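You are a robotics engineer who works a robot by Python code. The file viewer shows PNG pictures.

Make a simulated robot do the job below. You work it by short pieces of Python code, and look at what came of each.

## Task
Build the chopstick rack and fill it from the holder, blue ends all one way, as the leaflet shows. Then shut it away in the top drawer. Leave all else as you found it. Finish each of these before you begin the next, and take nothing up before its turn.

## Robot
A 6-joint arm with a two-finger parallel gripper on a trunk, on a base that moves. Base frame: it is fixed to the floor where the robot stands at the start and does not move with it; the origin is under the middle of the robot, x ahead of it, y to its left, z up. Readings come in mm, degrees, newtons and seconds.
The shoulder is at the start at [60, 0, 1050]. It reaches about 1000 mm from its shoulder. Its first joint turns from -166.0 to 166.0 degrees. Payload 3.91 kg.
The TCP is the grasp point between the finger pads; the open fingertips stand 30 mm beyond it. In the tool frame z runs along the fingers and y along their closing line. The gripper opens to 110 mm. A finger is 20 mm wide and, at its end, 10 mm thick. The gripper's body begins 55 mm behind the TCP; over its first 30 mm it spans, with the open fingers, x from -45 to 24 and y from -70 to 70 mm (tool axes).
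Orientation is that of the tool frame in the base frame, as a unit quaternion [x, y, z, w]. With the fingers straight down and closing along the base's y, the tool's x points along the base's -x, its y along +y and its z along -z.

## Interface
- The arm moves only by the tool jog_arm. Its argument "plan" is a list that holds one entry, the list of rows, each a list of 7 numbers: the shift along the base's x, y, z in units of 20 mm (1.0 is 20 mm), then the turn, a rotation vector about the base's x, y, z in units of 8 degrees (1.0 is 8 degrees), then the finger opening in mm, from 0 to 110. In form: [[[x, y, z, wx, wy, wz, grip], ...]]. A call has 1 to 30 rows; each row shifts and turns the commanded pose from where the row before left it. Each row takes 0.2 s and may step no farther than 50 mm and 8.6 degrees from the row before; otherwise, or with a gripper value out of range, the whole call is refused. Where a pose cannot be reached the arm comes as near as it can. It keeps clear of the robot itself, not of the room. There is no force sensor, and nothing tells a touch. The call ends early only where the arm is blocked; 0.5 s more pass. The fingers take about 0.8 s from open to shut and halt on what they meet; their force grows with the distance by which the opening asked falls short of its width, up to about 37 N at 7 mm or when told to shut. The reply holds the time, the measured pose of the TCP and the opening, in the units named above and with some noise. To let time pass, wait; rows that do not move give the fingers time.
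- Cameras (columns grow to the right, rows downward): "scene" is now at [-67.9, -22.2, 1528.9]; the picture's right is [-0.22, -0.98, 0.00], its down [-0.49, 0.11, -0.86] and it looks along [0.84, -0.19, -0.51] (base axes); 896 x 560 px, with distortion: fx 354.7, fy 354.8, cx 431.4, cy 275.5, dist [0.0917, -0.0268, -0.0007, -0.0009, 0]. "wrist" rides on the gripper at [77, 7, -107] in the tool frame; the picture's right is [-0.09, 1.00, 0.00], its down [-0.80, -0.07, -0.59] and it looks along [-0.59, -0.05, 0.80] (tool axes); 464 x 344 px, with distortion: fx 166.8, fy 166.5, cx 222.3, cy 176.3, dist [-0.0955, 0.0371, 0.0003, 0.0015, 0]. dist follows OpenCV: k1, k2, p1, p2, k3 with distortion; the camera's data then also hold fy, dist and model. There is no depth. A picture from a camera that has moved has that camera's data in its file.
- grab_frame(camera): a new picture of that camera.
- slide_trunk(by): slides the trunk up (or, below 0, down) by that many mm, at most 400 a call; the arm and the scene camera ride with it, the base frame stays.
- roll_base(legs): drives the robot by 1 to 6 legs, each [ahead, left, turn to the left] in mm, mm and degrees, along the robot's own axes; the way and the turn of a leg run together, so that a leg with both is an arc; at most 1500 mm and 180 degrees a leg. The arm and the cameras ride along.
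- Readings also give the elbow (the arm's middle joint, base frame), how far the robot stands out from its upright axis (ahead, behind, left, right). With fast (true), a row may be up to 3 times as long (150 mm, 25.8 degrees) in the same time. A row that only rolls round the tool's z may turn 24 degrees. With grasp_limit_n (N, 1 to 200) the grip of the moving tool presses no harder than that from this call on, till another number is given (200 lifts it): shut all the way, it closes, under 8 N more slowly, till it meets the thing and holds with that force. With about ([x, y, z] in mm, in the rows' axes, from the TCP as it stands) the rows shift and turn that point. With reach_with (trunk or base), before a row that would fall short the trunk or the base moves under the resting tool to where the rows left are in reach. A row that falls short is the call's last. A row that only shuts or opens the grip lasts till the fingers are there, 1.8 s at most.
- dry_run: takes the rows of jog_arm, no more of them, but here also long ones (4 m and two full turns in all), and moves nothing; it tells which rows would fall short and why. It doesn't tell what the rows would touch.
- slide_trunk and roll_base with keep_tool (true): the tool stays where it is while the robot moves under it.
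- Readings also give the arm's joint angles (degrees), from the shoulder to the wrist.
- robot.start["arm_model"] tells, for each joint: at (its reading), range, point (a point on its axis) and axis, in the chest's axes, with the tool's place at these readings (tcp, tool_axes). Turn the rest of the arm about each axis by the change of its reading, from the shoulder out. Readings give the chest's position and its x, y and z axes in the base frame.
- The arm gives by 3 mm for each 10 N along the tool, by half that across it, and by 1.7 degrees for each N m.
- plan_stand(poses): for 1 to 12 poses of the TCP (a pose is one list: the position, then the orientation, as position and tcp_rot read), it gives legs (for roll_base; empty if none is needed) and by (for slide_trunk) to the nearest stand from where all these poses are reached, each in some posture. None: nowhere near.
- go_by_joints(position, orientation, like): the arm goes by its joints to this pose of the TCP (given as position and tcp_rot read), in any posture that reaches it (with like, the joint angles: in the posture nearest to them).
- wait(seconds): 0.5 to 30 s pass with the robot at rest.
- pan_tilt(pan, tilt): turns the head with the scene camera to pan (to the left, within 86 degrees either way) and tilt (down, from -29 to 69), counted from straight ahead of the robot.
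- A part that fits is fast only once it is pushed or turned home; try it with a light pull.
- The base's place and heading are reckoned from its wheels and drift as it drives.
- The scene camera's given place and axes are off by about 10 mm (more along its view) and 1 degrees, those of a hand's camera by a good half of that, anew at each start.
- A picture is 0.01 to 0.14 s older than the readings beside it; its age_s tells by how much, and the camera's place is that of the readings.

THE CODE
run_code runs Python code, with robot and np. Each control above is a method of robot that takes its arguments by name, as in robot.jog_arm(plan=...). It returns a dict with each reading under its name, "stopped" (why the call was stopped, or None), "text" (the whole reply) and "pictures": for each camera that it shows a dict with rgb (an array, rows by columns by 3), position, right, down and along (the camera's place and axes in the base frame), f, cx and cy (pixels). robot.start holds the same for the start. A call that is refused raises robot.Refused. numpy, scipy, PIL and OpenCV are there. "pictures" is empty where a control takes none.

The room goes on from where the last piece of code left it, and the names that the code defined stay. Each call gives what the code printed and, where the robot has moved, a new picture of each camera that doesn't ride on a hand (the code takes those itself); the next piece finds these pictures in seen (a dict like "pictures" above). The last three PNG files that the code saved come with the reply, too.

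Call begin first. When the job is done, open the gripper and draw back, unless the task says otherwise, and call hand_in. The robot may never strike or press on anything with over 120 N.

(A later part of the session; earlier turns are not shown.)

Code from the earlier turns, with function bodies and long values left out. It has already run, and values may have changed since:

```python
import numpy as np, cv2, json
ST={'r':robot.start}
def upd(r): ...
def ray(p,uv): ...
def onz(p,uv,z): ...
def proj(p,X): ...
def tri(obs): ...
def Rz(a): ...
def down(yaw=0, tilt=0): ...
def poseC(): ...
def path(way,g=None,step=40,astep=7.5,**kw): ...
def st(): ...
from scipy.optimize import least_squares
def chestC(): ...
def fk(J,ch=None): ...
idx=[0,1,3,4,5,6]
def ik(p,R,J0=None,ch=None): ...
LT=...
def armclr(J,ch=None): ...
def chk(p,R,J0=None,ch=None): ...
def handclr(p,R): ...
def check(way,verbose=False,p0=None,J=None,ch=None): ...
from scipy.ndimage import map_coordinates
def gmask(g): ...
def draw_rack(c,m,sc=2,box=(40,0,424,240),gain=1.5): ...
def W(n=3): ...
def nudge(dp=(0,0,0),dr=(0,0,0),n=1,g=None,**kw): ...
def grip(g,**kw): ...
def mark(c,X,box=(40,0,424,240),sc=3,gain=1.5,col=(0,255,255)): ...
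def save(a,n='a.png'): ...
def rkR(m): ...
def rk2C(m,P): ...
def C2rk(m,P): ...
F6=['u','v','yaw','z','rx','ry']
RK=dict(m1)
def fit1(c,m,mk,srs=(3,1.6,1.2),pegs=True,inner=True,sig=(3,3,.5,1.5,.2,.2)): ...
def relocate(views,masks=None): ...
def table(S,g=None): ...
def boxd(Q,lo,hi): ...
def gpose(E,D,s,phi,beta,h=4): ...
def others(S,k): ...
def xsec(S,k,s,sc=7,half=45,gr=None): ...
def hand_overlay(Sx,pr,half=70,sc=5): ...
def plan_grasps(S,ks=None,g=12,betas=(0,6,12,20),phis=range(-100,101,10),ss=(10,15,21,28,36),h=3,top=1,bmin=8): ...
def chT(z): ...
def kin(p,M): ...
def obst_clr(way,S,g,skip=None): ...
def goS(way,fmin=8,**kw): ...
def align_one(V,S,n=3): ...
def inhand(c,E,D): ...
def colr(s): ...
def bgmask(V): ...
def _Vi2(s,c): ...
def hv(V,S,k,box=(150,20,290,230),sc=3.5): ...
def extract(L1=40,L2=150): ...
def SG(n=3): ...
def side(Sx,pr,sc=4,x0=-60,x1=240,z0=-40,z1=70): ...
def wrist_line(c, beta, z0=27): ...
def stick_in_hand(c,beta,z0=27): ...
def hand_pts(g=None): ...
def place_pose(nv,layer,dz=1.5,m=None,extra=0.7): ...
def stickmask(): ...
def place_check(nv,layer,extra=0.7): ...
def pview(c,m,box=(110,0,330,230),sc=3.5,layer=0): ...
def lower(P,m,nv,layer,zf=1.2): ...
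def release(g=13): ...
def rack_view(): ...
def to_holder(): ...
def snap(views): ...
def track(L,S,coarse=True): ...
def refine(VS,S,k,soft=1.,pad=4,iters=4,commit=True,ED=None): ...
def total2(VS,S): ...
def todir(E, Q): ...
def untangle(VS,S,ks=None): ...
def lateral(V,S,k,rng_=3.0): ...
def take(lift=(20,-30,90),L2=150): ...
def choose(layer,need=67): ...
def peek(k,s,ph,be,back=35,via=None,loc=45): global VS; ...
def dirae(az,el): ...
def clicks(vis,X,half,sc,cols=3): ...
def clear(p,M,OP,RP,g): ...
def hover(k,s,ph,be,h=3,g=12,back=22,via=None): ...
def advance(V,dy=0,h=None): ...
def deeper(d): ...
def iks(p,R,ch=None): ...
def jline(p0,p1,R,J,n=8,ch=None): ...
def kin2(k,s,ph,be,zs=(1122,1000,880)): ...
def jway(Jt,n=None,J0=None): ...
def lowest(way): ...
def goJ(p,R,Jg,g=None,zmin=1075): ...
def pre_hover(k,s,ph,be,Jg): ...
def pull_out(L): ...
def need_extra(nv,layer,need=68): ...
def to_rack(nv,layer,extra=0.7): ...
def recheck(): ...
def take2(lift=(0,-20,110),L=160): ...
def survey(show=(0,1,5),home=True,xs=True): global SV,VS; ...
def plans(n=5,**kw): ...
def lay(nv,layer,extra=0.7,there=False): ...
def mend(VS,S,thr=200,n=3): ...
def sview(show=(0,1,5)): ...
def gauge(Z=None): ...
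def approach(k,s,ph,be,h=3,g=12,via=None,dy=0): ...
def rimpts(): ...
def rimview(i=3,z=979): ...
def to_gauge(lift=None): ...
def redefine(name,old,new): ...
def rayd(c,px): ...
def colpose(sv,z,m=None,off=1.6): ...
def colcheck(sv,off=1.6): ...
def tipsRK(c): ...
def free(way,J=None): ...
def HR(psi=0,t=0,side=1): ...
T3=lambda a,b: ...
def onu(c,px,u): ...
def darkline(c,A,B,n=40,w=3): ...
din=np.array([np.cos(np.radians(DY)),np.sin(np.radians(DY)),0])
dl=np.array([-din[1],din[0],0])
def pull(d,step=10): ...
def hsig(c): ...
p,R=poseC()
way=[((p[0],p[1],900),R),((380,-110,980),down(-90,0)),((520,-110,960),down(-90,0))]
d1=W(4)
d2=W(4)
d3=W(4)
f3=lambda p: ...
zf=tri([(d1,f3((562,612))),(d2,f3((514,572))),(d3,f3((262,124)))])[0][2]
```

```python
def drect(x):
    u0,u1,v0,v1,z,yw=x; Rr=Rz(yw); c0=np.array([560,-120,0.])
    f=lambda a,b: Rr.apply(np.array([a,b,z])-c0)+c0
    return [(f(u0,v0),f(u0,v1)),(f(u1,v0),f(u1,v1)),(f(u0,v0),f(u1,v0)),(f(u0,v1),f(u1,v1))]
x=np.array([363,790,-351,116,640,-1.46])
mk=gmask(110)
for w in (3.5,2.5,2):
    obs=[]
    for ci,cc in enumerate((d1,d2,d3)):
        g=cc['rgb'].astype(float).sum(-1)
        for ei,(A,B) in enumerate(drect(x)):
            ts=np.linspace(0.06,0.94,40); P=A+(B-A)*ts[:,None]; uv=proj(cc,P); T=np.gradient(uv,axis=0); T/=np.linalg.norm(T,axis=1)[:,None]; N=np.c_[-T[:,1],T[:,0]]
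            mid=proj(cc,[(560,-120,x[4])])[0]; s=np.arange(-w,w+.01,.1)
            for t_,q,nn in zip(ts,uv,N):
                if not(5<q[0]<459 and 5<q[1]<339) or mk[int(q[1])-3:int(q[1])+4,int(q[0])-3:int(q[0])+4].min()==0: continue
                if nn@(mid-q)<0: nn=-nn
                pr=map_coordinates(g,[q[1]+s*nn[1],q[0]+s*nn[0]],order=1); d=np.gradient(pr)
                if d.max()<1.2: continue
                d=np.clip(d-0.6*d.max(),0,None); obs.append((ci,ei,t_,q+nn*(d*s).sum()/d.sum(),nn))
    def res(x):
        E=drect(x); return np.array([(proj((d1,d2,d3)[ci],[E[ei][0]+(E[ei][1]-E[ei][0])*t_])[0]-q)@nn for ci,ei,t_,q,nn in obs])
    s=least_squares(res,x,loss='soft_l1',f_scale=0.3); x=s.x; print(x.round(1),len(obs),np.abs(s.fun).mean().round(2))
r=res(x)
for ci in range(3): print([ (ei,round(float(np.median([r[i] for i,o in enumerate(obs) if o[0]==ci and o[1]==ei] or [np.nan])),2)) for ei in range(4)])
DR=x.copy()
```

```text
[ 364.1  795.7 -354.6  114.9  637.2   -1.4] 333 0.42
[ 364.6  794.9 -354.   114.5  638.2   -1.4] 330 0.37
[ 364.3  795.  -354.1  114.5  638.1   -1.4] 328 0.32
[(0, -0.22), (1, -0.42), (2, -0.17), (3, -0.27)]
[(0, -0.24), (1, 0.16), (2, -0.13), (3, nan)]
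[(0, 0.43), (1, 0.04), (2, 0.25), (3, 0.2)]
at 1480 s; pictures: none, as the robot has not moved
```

```python
RK_old=dict(RK,u=1133.2,v=-68.6,yaw=-0.53); LT_old=np.array(LT); print(LT_old)
path([((500,-100,1050),down(-60))],g=110)
cp,cR=chestC(); d=cR.inv().apply(din*115)
r=upd(robot.roll_base(legs=[[float(d[0]),float(d[1]),0]])); print(r['stopped'], chestC()[0], chestC()[1].as_rotvec()*57.3)
def remap(P,a,b): return Rz(b['yaw']-a['yaw']).apply(np.array(P,float)-[a['u'],a['v'],0])+[b['u'],b['v'],0]
RK.update(u=1128.,v=-84.,yaw=-1.9); LT=remap(LT_old,RK_old,RK); print(LT)
way=[((640,-20,1220),down(-60)),((850,40,1230),down(-60)),((1040,60,1200),down(-60)),((1060,40,1080),down(-70))]
free(way)
for p_ in [(997,-81,893),(1005,-81,925),(1010,-70,1000),(1015,40,1100),(1010,100,1210)]: print(p_,chk(p_,down(-92),[0,70,0,40,0,60,45]))
```

```text
.16900686   59.46772461 1113.        ]
 [ 914.65173555   79.65242926 1113.        ]
 [ 915.13446424   99.83713391 1113.        ]
 [ 915.61719293  120.02183856 1113.        ]
 [ 916.09992162  140.20654321 1113.        ]
 [ 916.58265031  160.39124786 1113.        ]
 [ 917.065379    180.57595251 1113.        ]
 [ 917.5481077   200.76065716 1113.        ]
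 [ 918.03083639  220.94536181 1113.        ]
 [ 918.51356508  241.13006646 1113.        ]
 [ 918.99629377  261.31477111 1113.        ]
 [ 919.47902246  281.49947576 1113.        ]
 [ 919.96175115  301.68418041 1113.        ]
 [ 758.86761268 -118.58439866  855.        ]
 [ 759.78918563  -80.04996251  855.        ]
 [ 760.71075859  -41.51552636  855.        ]
 [ 761.63233155   -2.98109021  855.        ]
 [ 762.5539045    35.55334594  855.        ]
 [ 763.47547746   74.08778209  855.        ]
 [ 764.39705042  112.62221824  855.        ]
 [ 765.31862337  151.15665439  855.        ]
 [ 766.24019633  189.69109054  855.        ]
 [ 767.16176928  228.22552669  855.        ]
 [ 768.08334224  266.75996284  855.        ]
 [ 769.0049152   305.29439899  855.        ]
 [ 772.5909614  -118.91260035  878.45454545]
 [ 773.51253436  -80.3781642   878.45454545]
 [ 774.43410731  -41.84372805  878.45454545]
 [ 775.35568027   -3.3092919   878.45454545]
 [ 776.27725323   35.22514425  878.45454545]
 [ 777.19882618   73.7595804   878.45454545]
 [ 778.12039914  112.29401655  878.45454545]
 [ 779.04197209  150.8284527   878.45454545]
 [ 779.96354505  189.36288885  878.45454545]
 [ 780.88511801  227.897325    878.45454545]
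 [ 781.80669096  266.43176115  878.45454545]
 [ 782.72826392  304.9661973   878.45454545]
 [ 786.31431013 -119.24080204  901.90909091]
 [ 787.23588308  -80.70636589  901.90909091]
 [ 788.15745604  -42.17192974  901.90909091]
 [ 789.07902899   -3.63749359  901.90909091]
 [ 790.00060195   34.89694256  901.90909091]
 [ 790.92217491   73.43137871  901.90909091]
 [ 791.84374786  111.96581486  901.90909091]
 [ 792.76532082  150.50025101  901.90909091]
 [ 793.68689377  189.03468716  901.90909091]
 [ 794.60846673  227.56912331  901.90909091]
 [ 795.53003969  266.10355946  901.90909091]
 [ 796.45161264  304.63799561  901.90909091]
 [ 800.03765885 -119.56900373  925.36363636]
 [ 800.9592318   -81.03456758  925.36363636]
 [ 801.88080476  -42.50013143  925.36363636]
 [ 802.80237772   -3.96569528  925.36363636]
 [ 803.72395067   34.56874087  925.36363636]
 [ 804.64552363   73.10317702  925.36363636]
 [ 805.56709659  111.63761317  925.36363636]
 [ 806.48866954  150.17204932  925.36363636]
 [ 807.4102425   188.70648547  925.36363636]
 [ 808.33181545  227.24092162  925.36363636]
 [ 809.25338841  265.77535777  925.36363636]
 [ 810.17496137  304.30979392  925.36363636]
 [ 813.76100757 -119.89720542  948.81818182]
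 [ 814.68258053  -81.36276927  948.81818182]
 [ 815.60415348  -42.82833312  948.81818182]
 [ 816.52572644   -4.29389697  948.81818182]
 [ 817.4472994    34.24053918  948.81818182]
 [ 818.36887235   72.77497533  948.81818182]
 [ 819.29044531  111.30941148  948.81818182]
 [ 820.21201826  149.84384763  948.81818182]
 [ 821.13359122  188.37828378  948.81818182]
 [ 822.05516418  226.91271993  948.81818182]
 [ 822.97673713  265.44715608  948.81818182]
 [ 823.89831009  303.98159223  948.81818182]
 [ 827.4843563  -120.22540711  972.27272727]
 [ 828.40592925  -81.69097096  972.27272727]
 [ 829.32750221  -43.15653481  972.27272727]
 [ 830.24907516   -4.62209866  972.27272727]
 [ 831.17064812   33.91233749  972.27272727]
 [ 832.09222108   72.44677364  972.27272727]
 [ 833.01379403  110.98120979  972.27272727]
 [ 833.93536699  149.51564594  972.27272727]
 [ 834.85693994  188.05008209  972.27272727]
 [ 835.7785129   226.58451824  972.27272727]
 [ 836.70008586  265.11895439  972.27272727]
 [ 837.62165881  303.65339054  972.27272727]
 [ 841.20770502 -120.5536088   995.72727273]
 [ 842.12927797  -82.01917265  995.72727273]
 [ 843.05085093  -43.4847365   995.72727273]
 [ 843.97242389   -4.95030035  995.72727273]
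 [ 844.89399684   33.5841358   995.72727273]
 [ 845.8155698    72.11857195  995.72727273]
 [ 846.73714275  110.6530081   995.72727273]
 [ 847.65871571  149.18744425  995.72727273]
 [ 848.58028867  187.7218804   995.72727273]
 [ 849.50186162  226.25631655  995.72727273]
 [ 850.42343458  264.7907527   995.72727273]
 [ 851.34500754  303.32518885  995.72727273]
 [ 854.93105374 -120.88181049 1019.18181818]
 [ 855.8526267   -82.34737434 1019.18181818]
 [ 856.77419965  -43.81293819 1019.18181818]
 [ 857.69577261   -5.27850204 1019.18181818]
 [ 858.61734557   33.25593411 1019.18181818]
 [ 859.53891852   71.79037026 1019.18181818]
 [ 860.46049148  110.32480641 1019.18181818]
 [ 861.38206443  148.85924256 1019.18181818]
 [ 862.30363739  187.39367871 1019.18181818]
 [ 863.22521035  225.92811486 1019.18181818]
 [ 864.1467833   264.46255101 1019.18181818]
 [ 865.06835626  302.99698717 1019.18181818]
 [ 868.65440246 -121.21001218 1042.63636364]
 [ 869.57597542  -82.67557603 1042.63636364]
 [ 870.49754838  -44.14113987 1042.63636364]
 [ 871.41912133   -5.60670372 1042.63636364]
 [ 872.34069429   32.92773243 1042.63636364]
 [ 873.26226725   71.46216858 1042.63636364]
 [ 874.1838402   109.99660473 1042.63636364]
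 [ 875.10541316  148.53104088 1042.63636364]
 [ 876.02698611  187.06547703 1042.63636364]
 [ 876.94855907  225.59991318 1042.63636364]
 [ 877.87013203  264.13434933 1042.63636364]
 [ 878.79170498  302.66878548 1042.63636364]
 [ 882.37775119 -121.53821386 1066.09090909]
 [ 883.29932414  -83.00377771 1066.09090909]
 [ 884.2208971   -44.46934156 1066.09090909]
 [ 885.14247006   -5.93490541 1066.09090909]
 [ 886.06404301   32.59953074 1066.09090909]
 [ 886.98561597   71.13396689 1066.09090909]
 [ 887.90718892  109.66840304 1066.09090909]
 [ 888.82876188  148.20283919 1066.09090909]
 [ 889.75033484  186.73727534 1066.09090909]
 [ 890.67190779  225.27171149 1066.09090909]
 [ 891.59348075  263.80614764 1066.09090909]
 [ 892.51505371  302.34058379 1066.09090909]
 [ 896.10109991 -121.86641555 1089.54545455]
 [ 897.02267287  -83.3319794  1089.54545455]
 [ 897.94424582  -44.79754325 1089.54545455]
 [ 898.86581878   -6.2631071  1089.54545455]
 [ 899.78739174   32.27132905 1089.54545455]
 [ 900.70896469   70.8057652  1089.54545455]
 [ 901.63053765  109.34020135 1089.54545455]
 [ 902.5521106   147.8746375  1089.54545455]
 [ 903.47368356  186.40907365 1089.54545455]
 [ 904.39525652  224.9435098  1089.54545455]
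 [ 905.31682947  263.47794595 1089.54545455]
 [ 906.23840243  302.0123821  1089.54545455]
 [ 909.82444863 -122.19461724 1113.        ]
 [ 910.74602159  -83.66018109 1113.        ]
 [ 911.66759455  -45.12574494 1113.        ]
 [ 912.5891675    -6.59130879 1113.        ]
 [ 913.51074046   31.94312736 1113.        ]
 [ 914.43231342   70.47756351 1113.        ]
 [ 915.35388637  109.01199966 1113.        ]
 [ 916.27545933  147.54643581 1113.        ]
 [ 917.19703228  186.08087196 1113.        ]
 [ 918.11860524  224.61530811 1113.        ]
 [ 919.0401782   263.14974426 1113.        ]
 [ 919.96175115  301.68418041 1113.        ]]
[ 640.  -20. 1220.] [ 9. 24. 76. -0. 80. -1.] err 0.0 min|J5| 65 elbow [ 532.  315. 1536.] wrist [ 640.  -20. 1425.] leaf 342
[ 850.   40. 1230.] [-14.  32.  63.  -0.  85.  21.] err 0.0 min|J5| 81 elbow [ 614.  313. 1514.] wrist [ 850.   40. 1435.] leaf 226
[1040.   60. 1200.] [-25.  53.  32.  -0.  95.  33.] err 0.0 min|J5| 86 elbow [ 747.  284. 1423.] wrist [1040.   60. 1405.] leaf 225
[1060.   40. 1080.] [-25.  61.  36.  -0.  83.  42.] err 0.0 min|J5| 83 elbow [ 780.  263. 1376.] wrist [1060.   40. 1285.] leaf 161
(997, -81, 893) ([-14.0, 77.0, 0.0, 33.0, -0.0, 70.0, 53.0], np.float64(0.0), 39)
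(1005, -81, 925) ([-14.0, 75.0, 0.0, 31.0, -0.0, 74.0, 53.0], np.float64(0.0), 62)
(1010, -70, 1000) ([-15.0, 70.0, 0.0, 31.0, -0.0, 80.0, 54.0], np.float64(0.0), 99)
(1015, 40, 1100) ([-23.0, 54.0, 0.0, 46.0, -0.0, 80.0, 62.0], np.float64(0.0), 134)
(1010, 100, 1210) ([-27.0, 45.0, 0.0, 45.0, -0.0, 90.0, 67.0], np.float64(0.0), 219)
at 1485 s; pictures: scene
```

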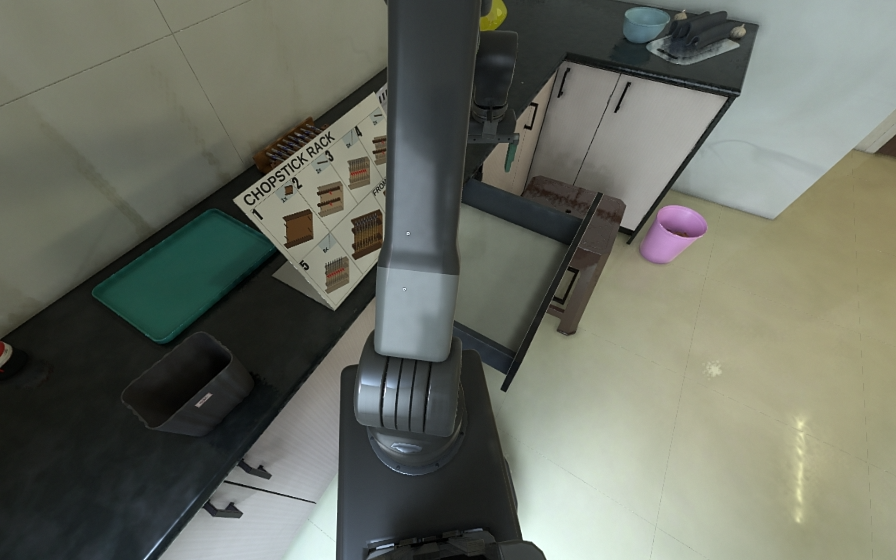

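```python
cp,cR=chestC(); print(cp,cR.as_rotvec()*57.3)
for h in (0,-52,-90):
    for v_ in (480,420,370,325):
        ch=(np.array([438,v_,1122.]),Rz(h)); print(h,v_,[chk((997+du,-81,z),down(-92),[0,70,0,40,0,60,45],ch)[2] for du,z in((0,893),(0,902),(25,893))],chk((997,-81,893),down(-92),[0,70,0,40,0,60,45],ch)[0])
cS=SG()
for px in ((341,366),(478,350),(338,555),(520,545)): print(px,cR.inv().apply(onz(cS,px,942).ravel()-cp).round(0))
way=[((620,-60,1050),down(0,0)),((600,-40,1000),down(70,25))]; free(way)
```

```text
[ 435.00905793  474.74137119 1121.9       ] [  0.06703322   0.06701498 -52.56674538]
0 480 [32, 39, 25] [43.0, 80.0, 0.0, 25.0, -0.0, 74.0, 49.0]
0 420 [51, 57, 52] [40.0, 73.0, 0.0, 41.0, -0.0, 65.0, 52.0]
0 370 [59, 65, 65] [37.0, 69.0, 0.0, 51.0, -0.0, 60.0, 56.0]
0 325 [64, 70, 72] [33.0, 66.0, 0.0, 59.0, -0.0, 55.0, 59.0]
-52 480 [39, 45, 36] [-13.0, 77.0, 0.0, 32.0, 0.0, 70.0, 53.0]
-52 420 [52, 58, 55] [-16.0, 71.0, 0.0, 46.0, 0.0, 63.0, 56.0]
-52 370 [58, 64, 64] [-20.0, 68.0, 0.0, 54.0, 0.0, 58.0, 60.0]
-52 325 [62, 67, 70] [-23.0, 65.0, 0.0, 61.0, 0.0, 54.0, 63.0]
-90 480 [26, 33, 19] [-53.0, 80.0, 0.0, 25.0, 0.0, 74.0, 55.0]
-90 420 [42, 48, 42] [-57.0, 74.0, 0.0, 40.0, 0.0, 66.0, 59.0]
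-90 370 [49, 55, 53] [-60.0, 70.0, 0.0, 48.0, 0.0, 61.0, 62.0]
-90 325 [53, 59, 59] [-64.0, 67.0, 0.0, 55.0, 0.0, 58.0, 66.0]
(341, 366) [ 165.  116. -180.]
(478, 350) [ 160. -133. -180.]
(338, 555) [ -94.  115. -180.]
(520, 545) [-118. -128. -180.]
[ 620.  -60. 1050.] [ 13.  38.  84.  -0.  58. -66.] err 0.0 min|J5| 58 elbow [ 565.  220. 1490.] wrist [ 620.  -60. 1255.] leaf 271
[ 600.  -40. 1000.] [  21.   49.   75.   15.   77. -149.] err 0.0 min|J5| 59 elbow [ 555.  148. 1441.] wrist [ 570. -121. 1186.] leaf 269
at 1485 s; pictures: none, as the robot has not moved
```

```python
path(way); upd(robot.wait(seconds=0.5)); e1=W(3)
path([((560,-140,900),down(72,35))]); upd(robot.wait(seconds=0.5)); e2=W(3); st()
save(mark(e1,[],box=(0,0,464,260),sc=3,gain=1.5),'a.png'); save(mark(e2,[],box=(0,0,464,260),sc=3,gain=1.5),'b.png')
```

```text
t 1491.6 C [ 560.  -142.2  900.5] z [ 0.179  0.543 -0.82 ] y [-0.949  0.314  0.001] grip 110.0 J [27.8, 72.1, 0.0, 46.4, 15.5, 92.9, -155.7] elb [ 537.   37. 1301.]
at 1492 s; pictures: scene, a.png, b.png
```

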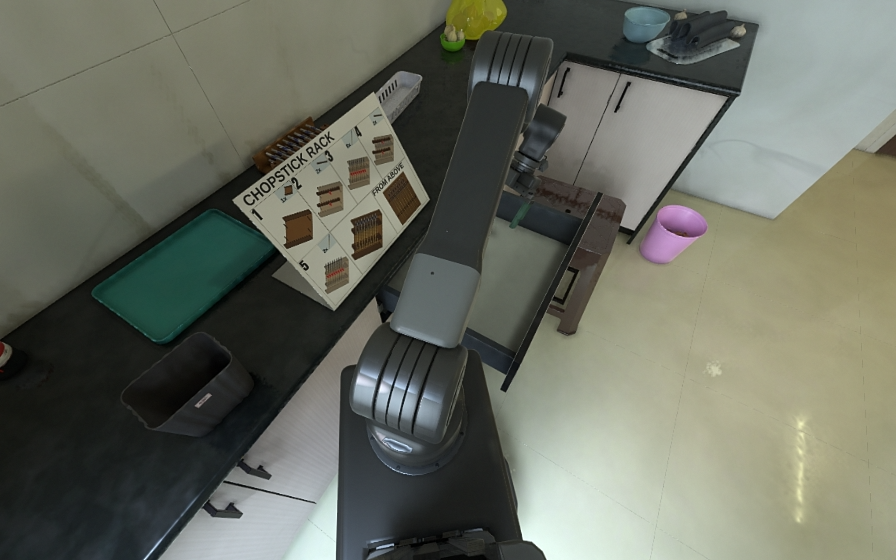

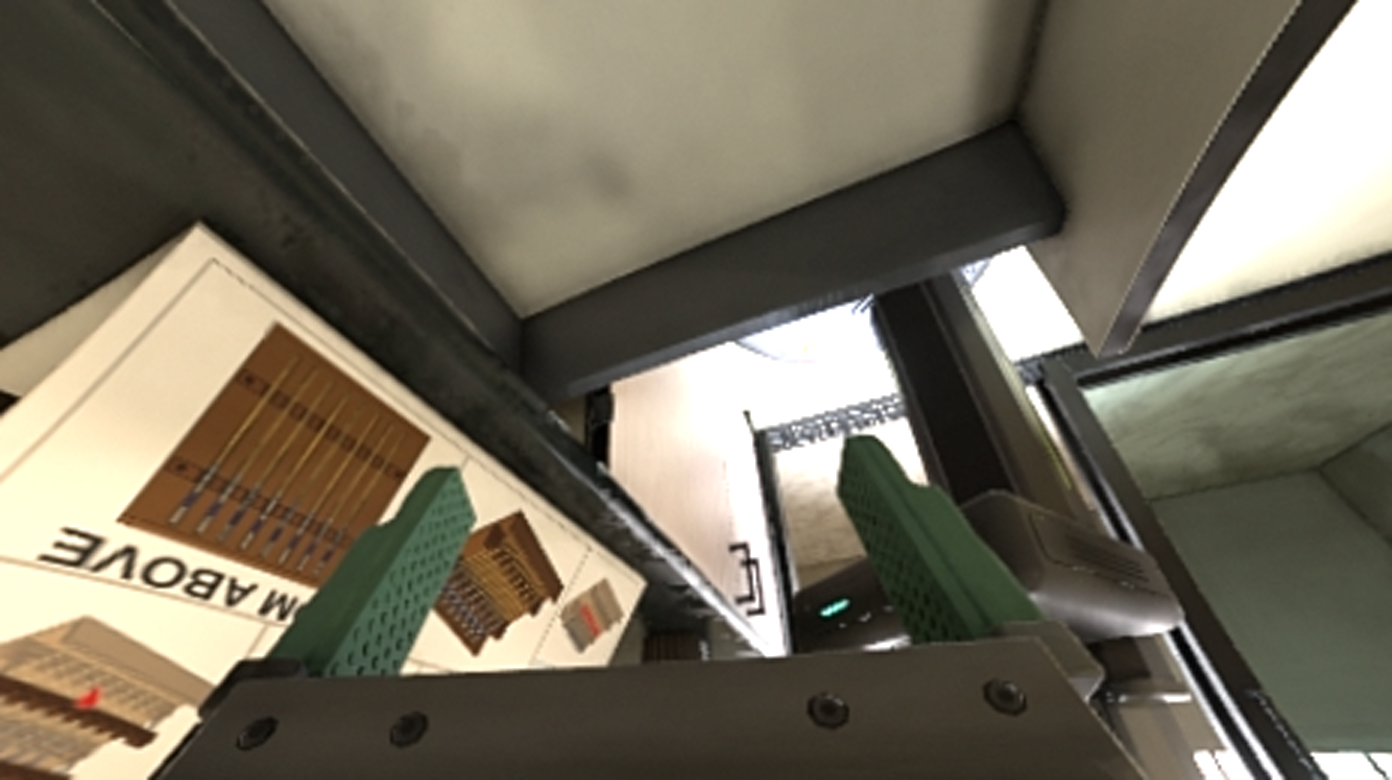

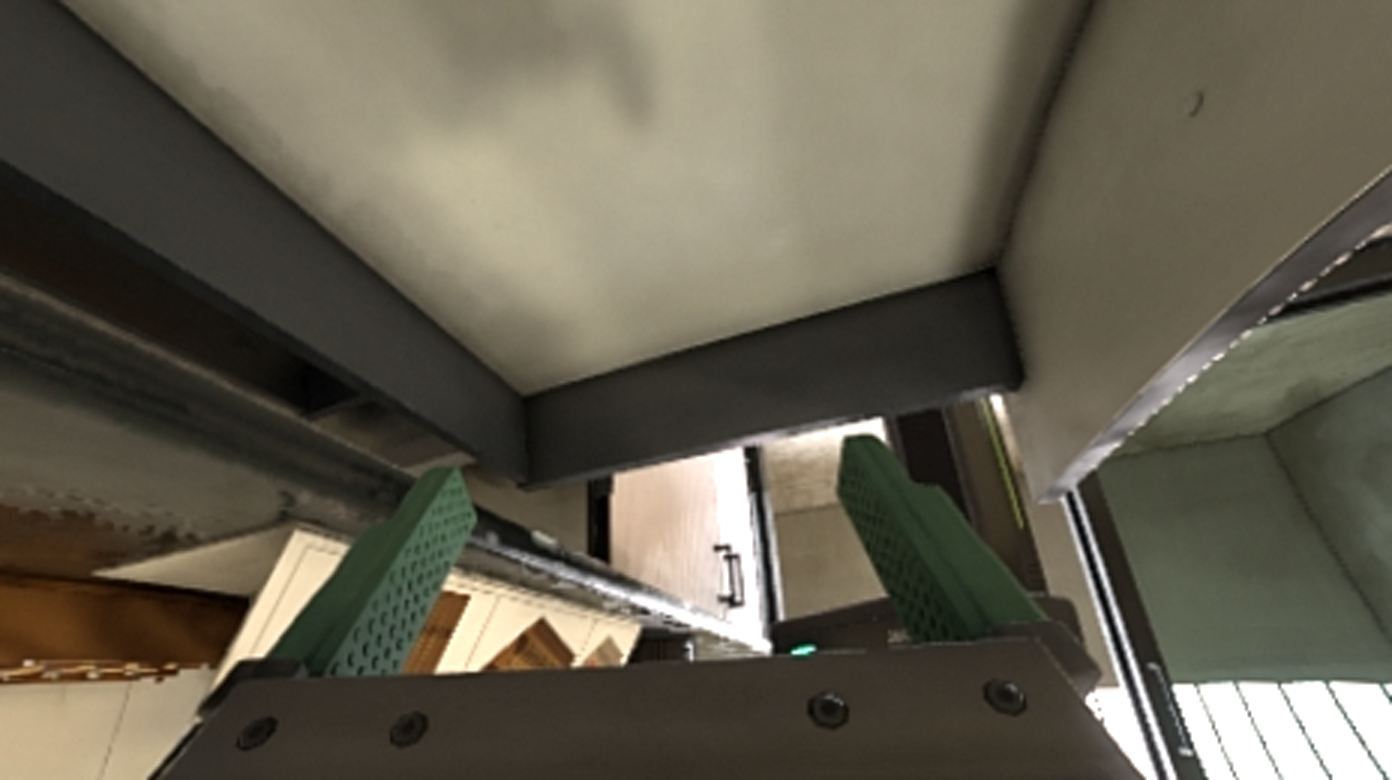

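```python
way=[((520,-40,930),down(72,45)),((500,20,930),down(72,58))]; J=free(way)
path(way); upd(robot.wait(seconds=0.5)); e3=W(3); st()
cp,cR=chestC()
def chp(c,px,ax,val):
    d=cR.inv().apply(ray(c,f3(px))[0]); o=cR.inv().apply(c['position']-cp); return (o+d*(val-o[ax])/d[ax]+[0,0,cp[2]]).round(0)
print(chp(e1,(795,592),0,162),chp(e1,(868,557),0,162),chp(e2,(772,622),0,162),chp(e2,(888,596),0,162))
X=[cp+cR.apply((x,y,z-cp[2])) for x,y in((162,122),(162,-122),(-250,-122)) for z in(942,811,610)]
save(mark(e3,X,box=(0,0,464,260),sc=3,gain=1.8),'a.png')
```

```text
[520. -40. 930.] [  31.   64.   65.   17.   93. -161.] err 0.0 min|J5| 93 elbow [ 511.   64. 1355.] wrist [ 475. -178. 1075.] leaf 299
[500.  20. 930.] [  34.   65.   71.   19.  100. -165.] err 0.0 min|J5| 97 elbow [ 495.   58. 1347.] wrist [ 446. -145. 1039.] leaf 314
t 1493.6 C [499.9  18.2 931.5] z [ 0.262  0.807 -0.529] y [-0.952  0.307 -0.002] grip 110.0 J [33.6, 65.2, 0.0, 70.4, 18.5, 99.9, -165.0] elb [ 496.   59. 1347.]
[162. 121. 855.] [162.  12. 857.] [162. 120. 853.] [162. -61. 854.]
at 1494 s; pictures: scene, a.png
```

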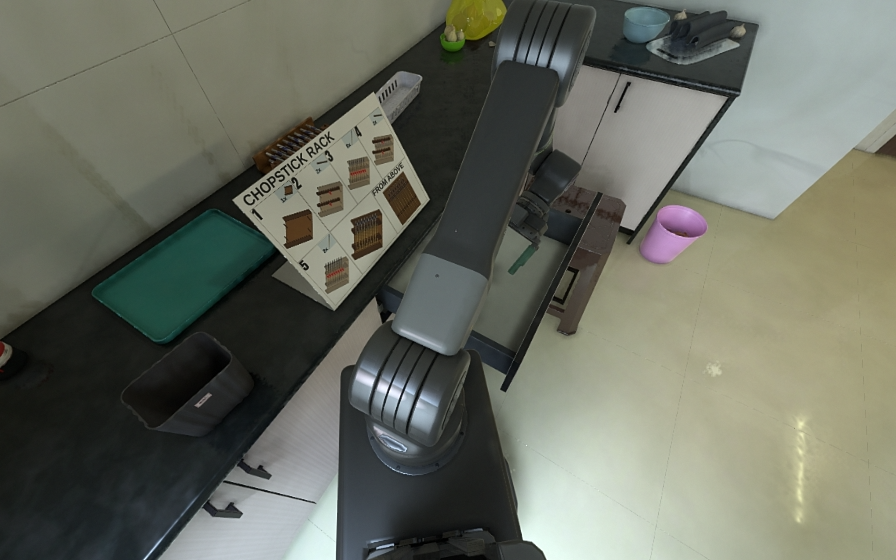

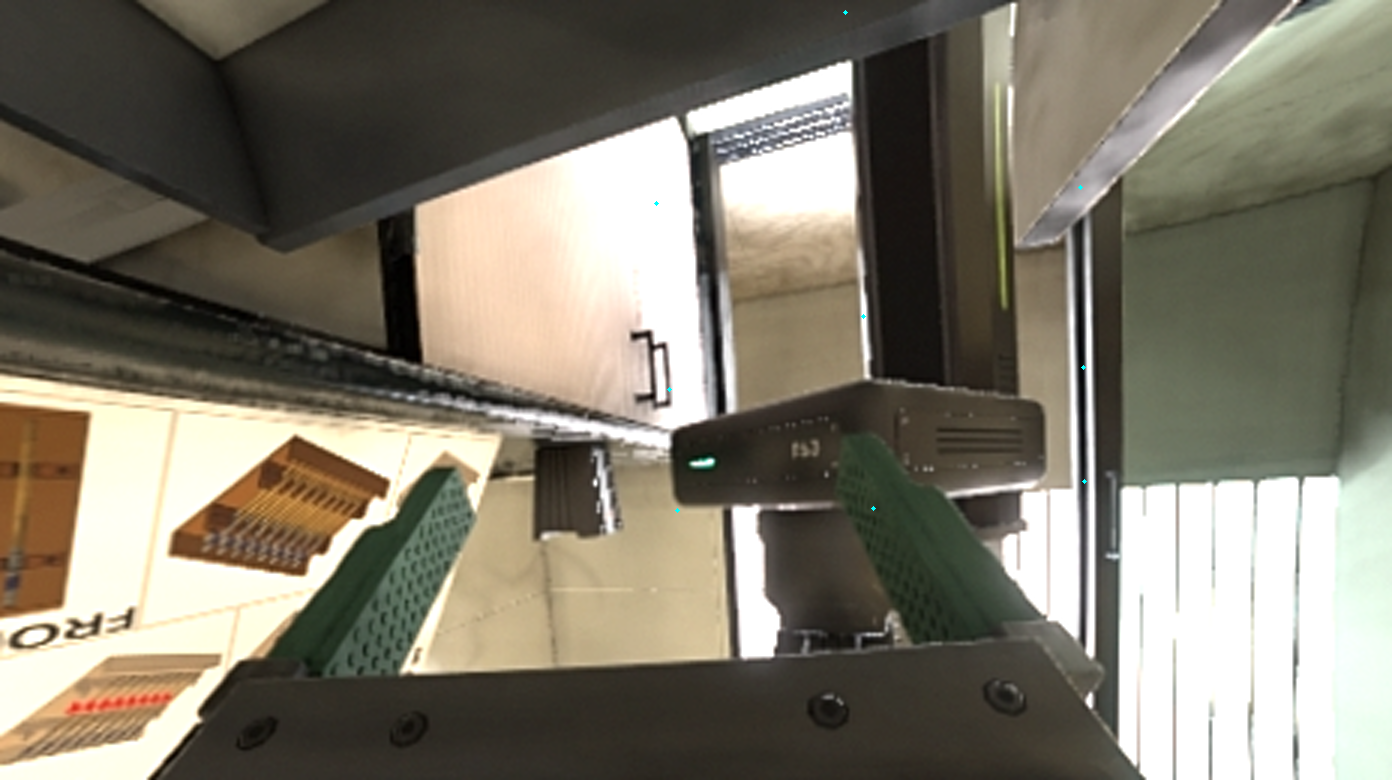

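```python
print('column',[ (chp(e3,(862,200),1,w_),chp(e3,(945,200),1,-w_),chp(e3,(1012,200),1,-w_)) for w_ in(50,60)])
for cc,px in ((d3,(1165,265)),(d1,(560,98)),(d1,(640,15))):
    d=ray(cc,f3(px))[0]; o=cc['position']; b=np.array([321,480]); print([(z,round(float(np.linalg.norm((o+d*(z-o[2])/d[2])[:2]-b)))) for z in(100,200,300,400,500)])
ch=(np.array([432,345,1122.]),Rz(-52.5))
J=np.array([0,70,0,40,0,60,45.])
for p_,yw in [((997,-81,919),-92),((1022,-81,919),-92),((1022,-81,895),-92),((1018,-81,930),-92),((1015,-60,1050),-92),((1010,-40,1200),-92),((820,-60,1200),-135),((600,-50,1150),-181),((531,-40,950),-181),((531,-40,690),-181)]:
    J,e=ik(np.array(p_,float),down(yw),J,ch); k=fk(J,ch); print(p_,J[idx].round(0),round(e,1),round(armclr(J,ch)),k['el'].round(0))
```

```text
column [(array([-96.,  50., 577.]), array([-99., -50., 627.]), array([-263.,  -50.,  583.])), (array([-111.,   60.,  568.]), array([-79., -60., 637.]), array([-237.,  -60.,  595.]))]
[(100, 379), (200, 305), (300, 245), (400, 214), (500, 222)]
[(100, 261), (200, 275), (300, 290), (400, 305), (500, 321)]
[(100, 258), (200, 272), (300, 288), (400, 303), (500, 319)]
(997, -81, 919) [-23.  64.  57.   0.  59.  62.] 0.0 76 [ 785.  116. 1354.]
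(1022, -81, 919) [-24.  67.  52.   0.  62.  63.] 0.0 83 [ 796.  117. 1339.]
(1022, -81, 895) [-24.  69.  52.   0.  60.  63.] 0.0 67 [ 803.  114. 1325.]
(1018, -81, 930) [-24.  65.  53.   0.  62.  63.] 0.0 89 [ 791.  119. 1347.]
(1015, -60, 1050) [-25.  55.  53.   0.  72.  65.] 0.0 110 [ 754.  149. 1411.]
(1010, -40, 1200) [-26.  46.  44.   0.  90.  66.] 0.0 211 [ 715.  177. 1456.]
(820, -60, 1200) [-14.  28.  74.   0.  78.  97.] 0.0 208 [ 590.  202. 1526.]
(600, -50, 1150) [  7.  15. 100.  -0.  65. 122.] 0.0 338 [ 499.  246. 1551.]
(531, -40, 950) [ 16.  37. 116.  -0.  27. 113.] 0.0 297 [ 547.   97. 1497.]
(531, -40, 690) [ 16.  79. 105.   0.  -4. 112.] 0.0 175 [ 619.  -87. 1250.]
at 1494 s; pictures: none, as the robot has not moved
```

```python
J=np.array([-26,46,0,44,0,90,66.])
for p_,yw in [((1010,-60,1200),-92),((850,-140,1200),-62),((690,-215,1200),-32),((531,-290,1200),-1.4),((531,-290,950),-1.4),((531,-290,800),-1.4),((531,-290,680),-1.4),((531,-260,680),-1.4)]:
    J,e=ik(np.array(p_,float),down(yw),J,ch); k=fk(J,ch); print(p_,J[idx].round(0),round(e,1),round(armclr(J,ch)),k['el'].round(0))
way=[((560,-60,1000),down(40,20)),((600,-40,1080),down(-60,0))]; free(way); path(way,g=110)
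cp,cR=chestC(); d=cR.inv().apply(-dl*130)
r=upd(robot.roll_base(legs=[[float(d[0]),float(d[1]),0]])); print(r['stopped'], chestC()[0], chestC()[1].as_rotvec()*57.3)
```

```text
(1010, -60, 1200) [-25.  48.  41.   0.  91.  64.] 0.0 211 [ 721.  165. 1448.]
(850, -140, 1200) [-10.  38.  58.   0.  84.  20.] 0.0 197 [ 634.  146. 1492.]
(690, -215, 1200) [  7.  35.  63.  -0.  82. -28.] 0.0 303 [ 571.  120. 1503.]
(531, -290, 1200) [ 25.  39.  56.  -0.  85. -76.] 0.0 395 [ 518.   70. 1487.]
(531, -290, 950) [ 25.  56.  71.  -0.  54. -76.] 0.0 332 [ 538.  -20. 1407.]
(531, -290, 800) [ 25.  71.  68.  -0.  41. -76.] 0.0 268 [ 552.  -83. 1310.]
(531, -290, 680) [ 25.  85.  60.  -0.  35. -76.] 0.0 225 [ 559. -116. 1209.]
(531, -260, 680) [ 24.  83.  67.  -0.  30. -75.] 0.0 209 [ 563. -112. 1222.]
[ 560.  -60. 1000.] [  27.   46.   79.   19.   67. -129.] err 0.0 min|J5| 67 elbow [ 520.  157. 1456.] wrist [ 506. -105. 1193.] leaf 316
[ 600.  -40. 1080.] [14. 33. 87. -0. 60. -7.] err 0.0 min|J5| 56 elbow [ 547.  249. 1509.] wrist [ 600.  -40. 1285.] leaf 303
None [ 431.61315006  343.73637965 1121.3       ] [  0.06598931   0.05205817 -52.67176478]
at 1500 s; pictures: scene
```

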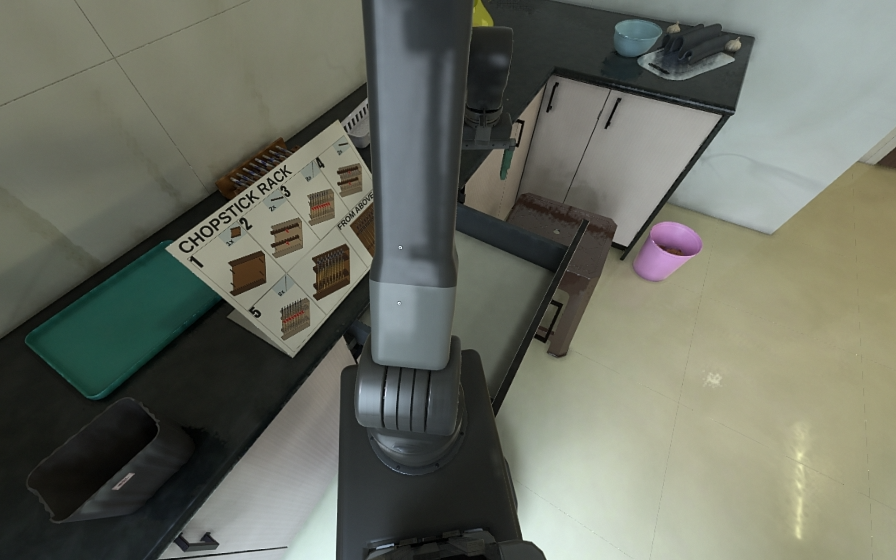

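```python
def fit_drawer(views,x,fixz=False):
    mk=gmask(110)
    for w in (4,2.5,2):
        obs=[]
        for ci,cc in enumerate(views):
            g=cc['rgb'].astype(float).sum(-1)
            for ei,(A,B) in enumerate(drect(x)):
                ts=np.linspace(0.06,0.94,40); P=A+(B-A)*ts[:,None]; uv=proj(cc,P); T=np.gradient(uv,axis=0); T/=np.linalg.norm(T,axis=1)[:,None]; N=np.c_[-T[:,1],T[:,0]]
                mid=proj(cc,[(560,-120,x[4])])[0]; s=np.arange(-w,w+.01,.1)
                for t_,q,nn in zip(ts,uv,N):
                    if not(5<q[0]<459 and 5<q[1]<339) or mk[int(q[1])-3:int(q[1])+4,int(q[0])-3:int(q[0])+4].min()==0: continue
                    if nn@(mid-q)<0: nn=-nn
                    pr=map_coordinates(g,[q[1]+s*nn[1],q[0]+s*nn[0]],order=1); d=np.gradient(pr)
                    if d.max()<1.2: continue
                    d=np.clip(d-0.6*d.max(),0,None); obs.append((ci,ei,t_,q+nn*(d*s).sum()/d.sum(),nn))
        x0=x.copy()
        def res(x):
            E=drect(x); return np.r_[[(proj(views[ci],[E[ei][0]+(E[ei][1]-E[ei][0])*t_])[0]-q)@nn for ci,ei,t_,q,nn in obs],(x-x0)*0.02]
        s=least_squares(res,x,loss='soft_l1',f_scale=0.3); x=s.x
    print(x.round(1),len(obs),np.abs(s.fun).mean().round(2)); return x
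way=[((531,-260,1000),down(-1.4))]; free(way); path(way); upd(robot.wait(seconds=0.5)); d4=W(3)
path([((520,-200,800),down(-1.4))]); upd(robot.wait(seconds=0.5)); d5=W(3)
DR2=fit_drawer([d4,d5],DR.copy())
X=np.vstack([np.linspace(A,B,12) for A,B in drect(DR2)])
save(np.hstack([mark(d4,X,box=(0,0,464,260),sc=2,gain=1.3),mark(d5,X,box=(0,0,464,260),sc=2,gain=1.3)]),'b.png')
way=[((531,-230,1220),down(-10)),((850,-80,1230),down(-10)),((1090,-70,1200),down(-2)),((1110,-80,1040),down(-2))]; free(way); path(way); upd(robot.wait(seconds=0.5)); c=W(4)
save(draw_rack(c,RK,3))
```

```text
[ 531. -260. 1000.] [ 24.  48.  76.  -0.  56. -75.] err 0.0 min|J5| 56 elbow [ 532.   19. 1447.] wrist [ 531. -260. 1205.] leaf 342
[ 365.8  792.6 -355.7  112.6  638.6   -1.6] 153 0.16
[ 531. -230. 1220.] [ 23.  30.  66.  -0.  83. -66.] err 0.0 min|J5| 32 elbow [ 509.  127. 1518.] wrist [ 531. -230. 1425.] leaf 395
[ 850.  -80. 1230.] [-15.  31.  64.  -0.  85. -27.] err 0.0 min|J5| 82 elbow [ 608.  187. 1516.] wrist [ 850.  -80. 1435.] leaf 225
[1090.  -70. 1200.] [-27.  62.  13.  -0. 104. -23.] err 0.0 min|J5| 86 elbow [ 791.  143. 1364.] wrist [1090.  -70. 1405.] leaf 226
[1110.  -80. 1040.] [-27.  70.  24.  -0.  86. -23.] err 0.0 min|J5| 86 elbow [ 816.  131. 1318.] wrist [1110.  -80. 1245.] leaf 147
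at 1514 s; pictures: scene, b.png, a.png
```

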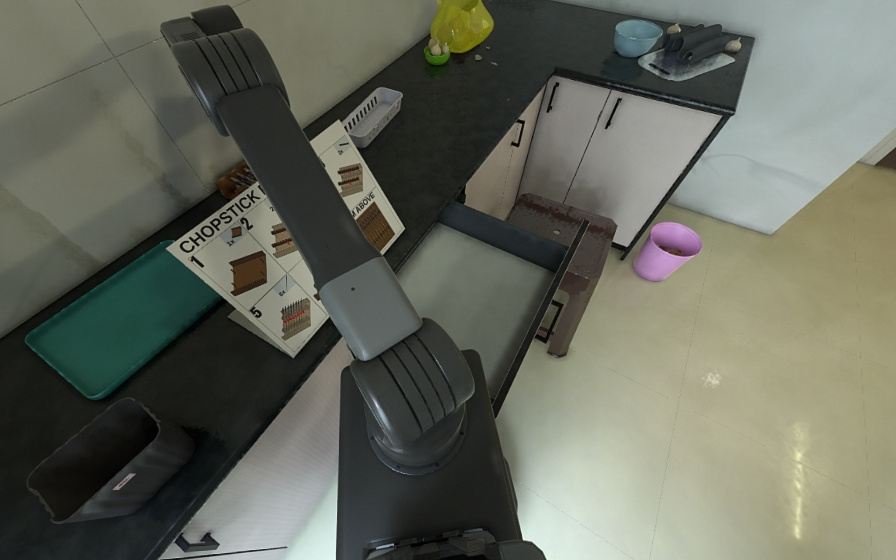

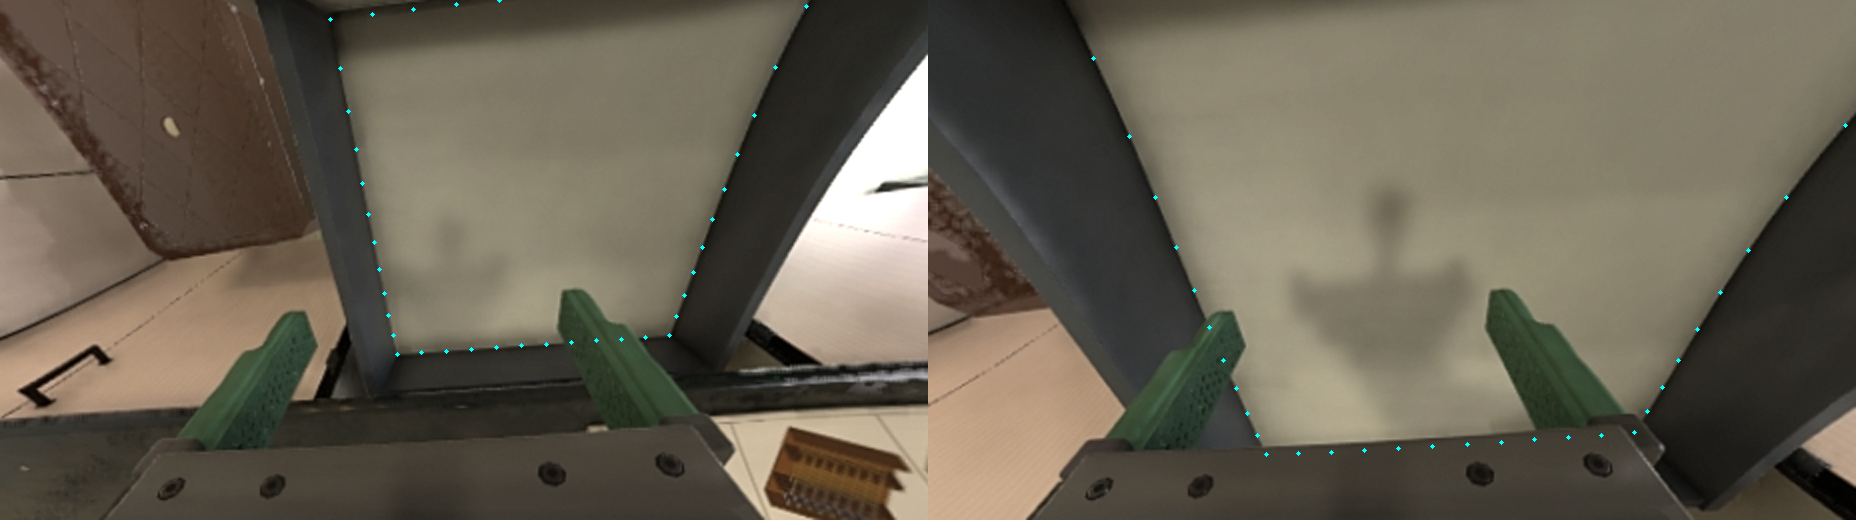

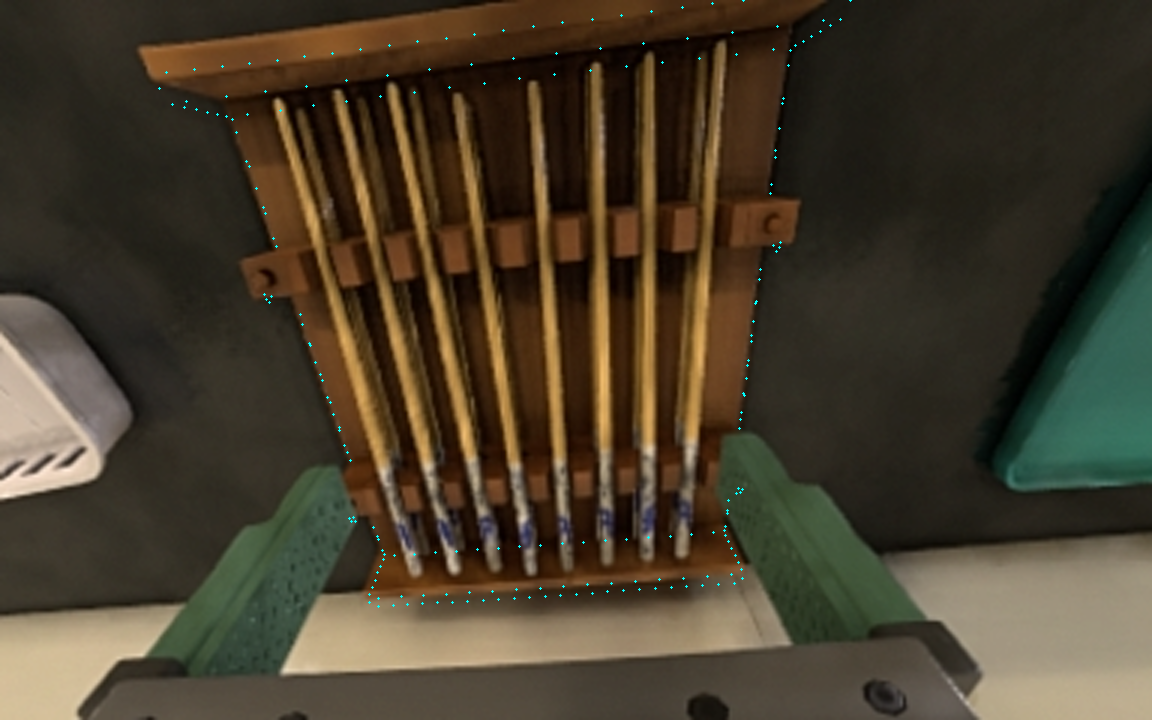

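```python
RK.update(u=1120.,v=-84.5)
path([((1125,-82,1010),down(-2))]); upd(robot.wait(seconds=0.5)); c2=W(4)
relocate([c,c2]); relocate([c,c2]); LT=remap(LT_old,RK_old,RK); print(LT[-12].round(0),LT[-1].round(0),{k:round(RK[k],2) for k in F6})
save(np.hstack([draw_rack(c,RK),draw_rack(c2,RK)]))
def wallpose(depth,du=0,dv=0.7,m=None):
    m=m or RK; p=rk2C(m,(-131.1+du,dv,44.6-depth+30)); return p,down(m['yaw']-90)
for d_,du in((-15,0),(12,0),(12,24),(38,24),(33,24)): print(d_,du,wallpose(d_,du)[0].round(0),chk(*wallpose(d_,du),[-23,64,0,57,0,59,62]))
```

```text
[1121.2   -84.99   -1.72  856.32    0.06    0.02]
[1120.35  -84.98   -1.75  856.16    0.02    0.03]
[1121.2   -84.99   -1.72  856.32    0.06    0.02]
[1120.35  -84.98   -1.75  856.16    0.02    0.03]
[ 903. -124. 1113.] [ 912.  300. 1113.] {'u': 1120.77, 'v': -84.99, 'yaw': -1.74, 'z': 856.5, 'rx': 0, 'ry': 0}
-15 0 [990. -80. 946.] ([-23.0, 61.0, 0.0, 59.0, 0.0, 60.0, 62.0], np.float64(0.0), 86)
12 0 [990. -80. 919.] ([-23.0, 63.0, 0.0, 59.0, 0.0, 58.0, 62.0], np.float64(0.0), 78)
12 24 [1014.  -81.  919.] ([-24.0, 65.0, 0.0, 54.0, 0.0, 60.0, 63.0], np.float64(0.0), 85)
38 24 [1014.  -81.  893.] ([-24.0, 68.0, 0.0, 54.0, 0.0, 58.0, 63.0], np.float64(0.0), 69)
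33 24 [1014.  -81.  898.] ([-24.0, 67.0, 0.0, 54.0, 0.0, 59.0, 63.0], np.float64(0.0), 72)
at 1515 s; pictures: scene, a.png
```

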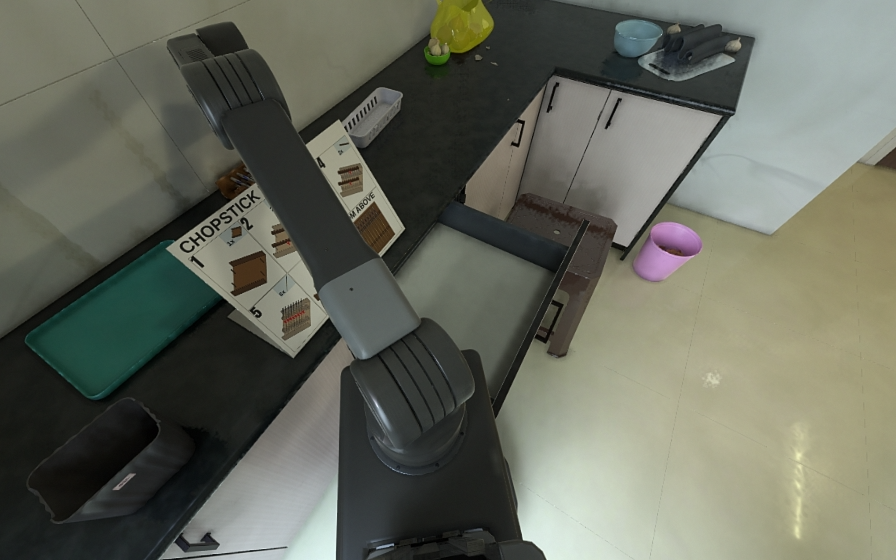

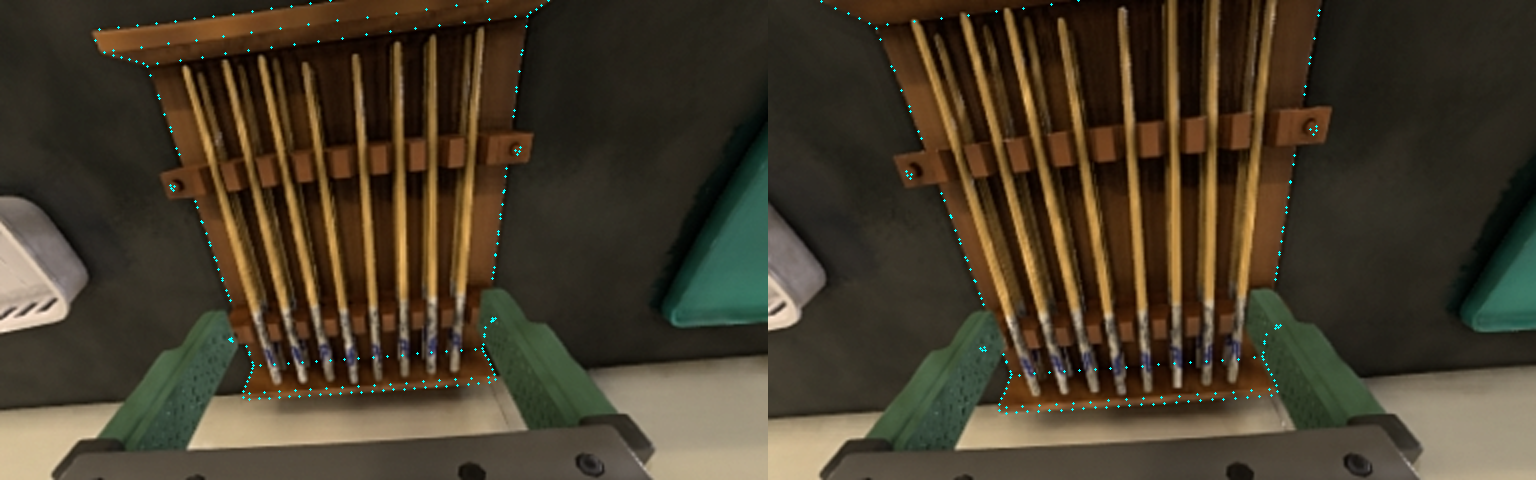

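```python
RK_new=dict(RK)
if '_handclr' not in globals(): _handclr=handclr
def handclr(p,R):
    return _handclr(remap(p,RK_new,RK_old),Rz(RK_old['yaw']-RK_new['yaw'])*R)
for px in ((0,408),(100,403),(650,367),(760,362)): print('wall foot',C2rk(RK,onz(c,np.array(px)/2+[40,0],851).ravel()).round(1))
p,R=wallpose(-15)
way=[((1085,-82,1030),down(-2)),((1075,-80,1030),R),(p+[12,0,50],R),(p+[0,0,25],R),(p,R)]
print(check(way,True))
path(way[:4],g=13.5); path(way[4:],step=8); upd(robot.wait(seconds=0.5)); st()
def wallcheck(m0=None):
    c=W(4); m=fit1(c,m0 or RK,gmask(c['g']),sig=(2,2,.4,1.,.1,.1)); p,R=c['tcp']; t=C2rk(m,p+R.apply([0,0.25,30]))
    print('tips in rack',t.round(2),'by RK',C2rk(RK,p+R.apply([0,0.25,30])).round(1),'rot',np.degrees((rkR(m).inv()*R*down(-90).inv()).as_rotvec()).round(2),np.round([m[k] for k in F6],1)); return c,m,t
c,m,t=wallcheck()
X=[rk2C(m,(t[0]+y,t[1]+x,37)) for x in(-10,10) for y in(6.75,16.75)]+[rk2C(m,(t[0]+y,t[1]+x,44.6)) for x in(-10,10) for y in(-6.75,6.75)]
save(mark(c,X,box=(130,60,330,230),sc=5,gain=1.6)); save(draw_rack(c,m,2.5,box=(0,0,464,260)),'b.png')
```

```text
wall foot [ 171.7 -482.2   -5.5]
wall foot [ 174.6 -342.3   -5.5]
wall foot [178.2 327.7  -5.5]
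wall foot [182.4 452.5  -5.5]
[1085.  -82. 1030.] [-26.  66.   0.  34.   0.  81. -24.] 0.0 [158.  78. 157. 147.]
[1075.  -80. 1030.] [-26.  64.   0.  37.   0.  79.  65.] 0.0 [161.  86. 142. 147.]
[1002.  -80.  996.] [-23.  58.   0.  56.   0.  66.  62.] 0.0 [ 98.   8. 215. 113.]
[990. -80. 971.] [-23.  59.   0.  59.   0.  62.  62.] 0.0 [ 86.  -8. 227.  88.]
[990. -80. 946.] [-23.  61.   0.  59.   0.  60.  62.] 0.0 [ 86. -12. 227.  63.]
(array([ 86., -12., 126.,  63.]), np.float64(0.0))
t 1521.0 C [988.7 -79.  945.3] z [ 0.002 -0.004 -1.   ] y [ 1.    -0.028  0.002] grip 14.1 J [-22.6, 60.8, 0.0, 59.5, -0.1, 59.3, 61.6] elb [ 773.  119. 1373.]
tips in rack [-132.51    1.05   56.7 ] by RK [-132.7    1.6   57.8] rot [-0.14 -0.3   0.18] [1120.5  -84.5   -1.8  857.2   -0.1    0.2]
at 1521 s; pictures: scene, a.png, b.png
```

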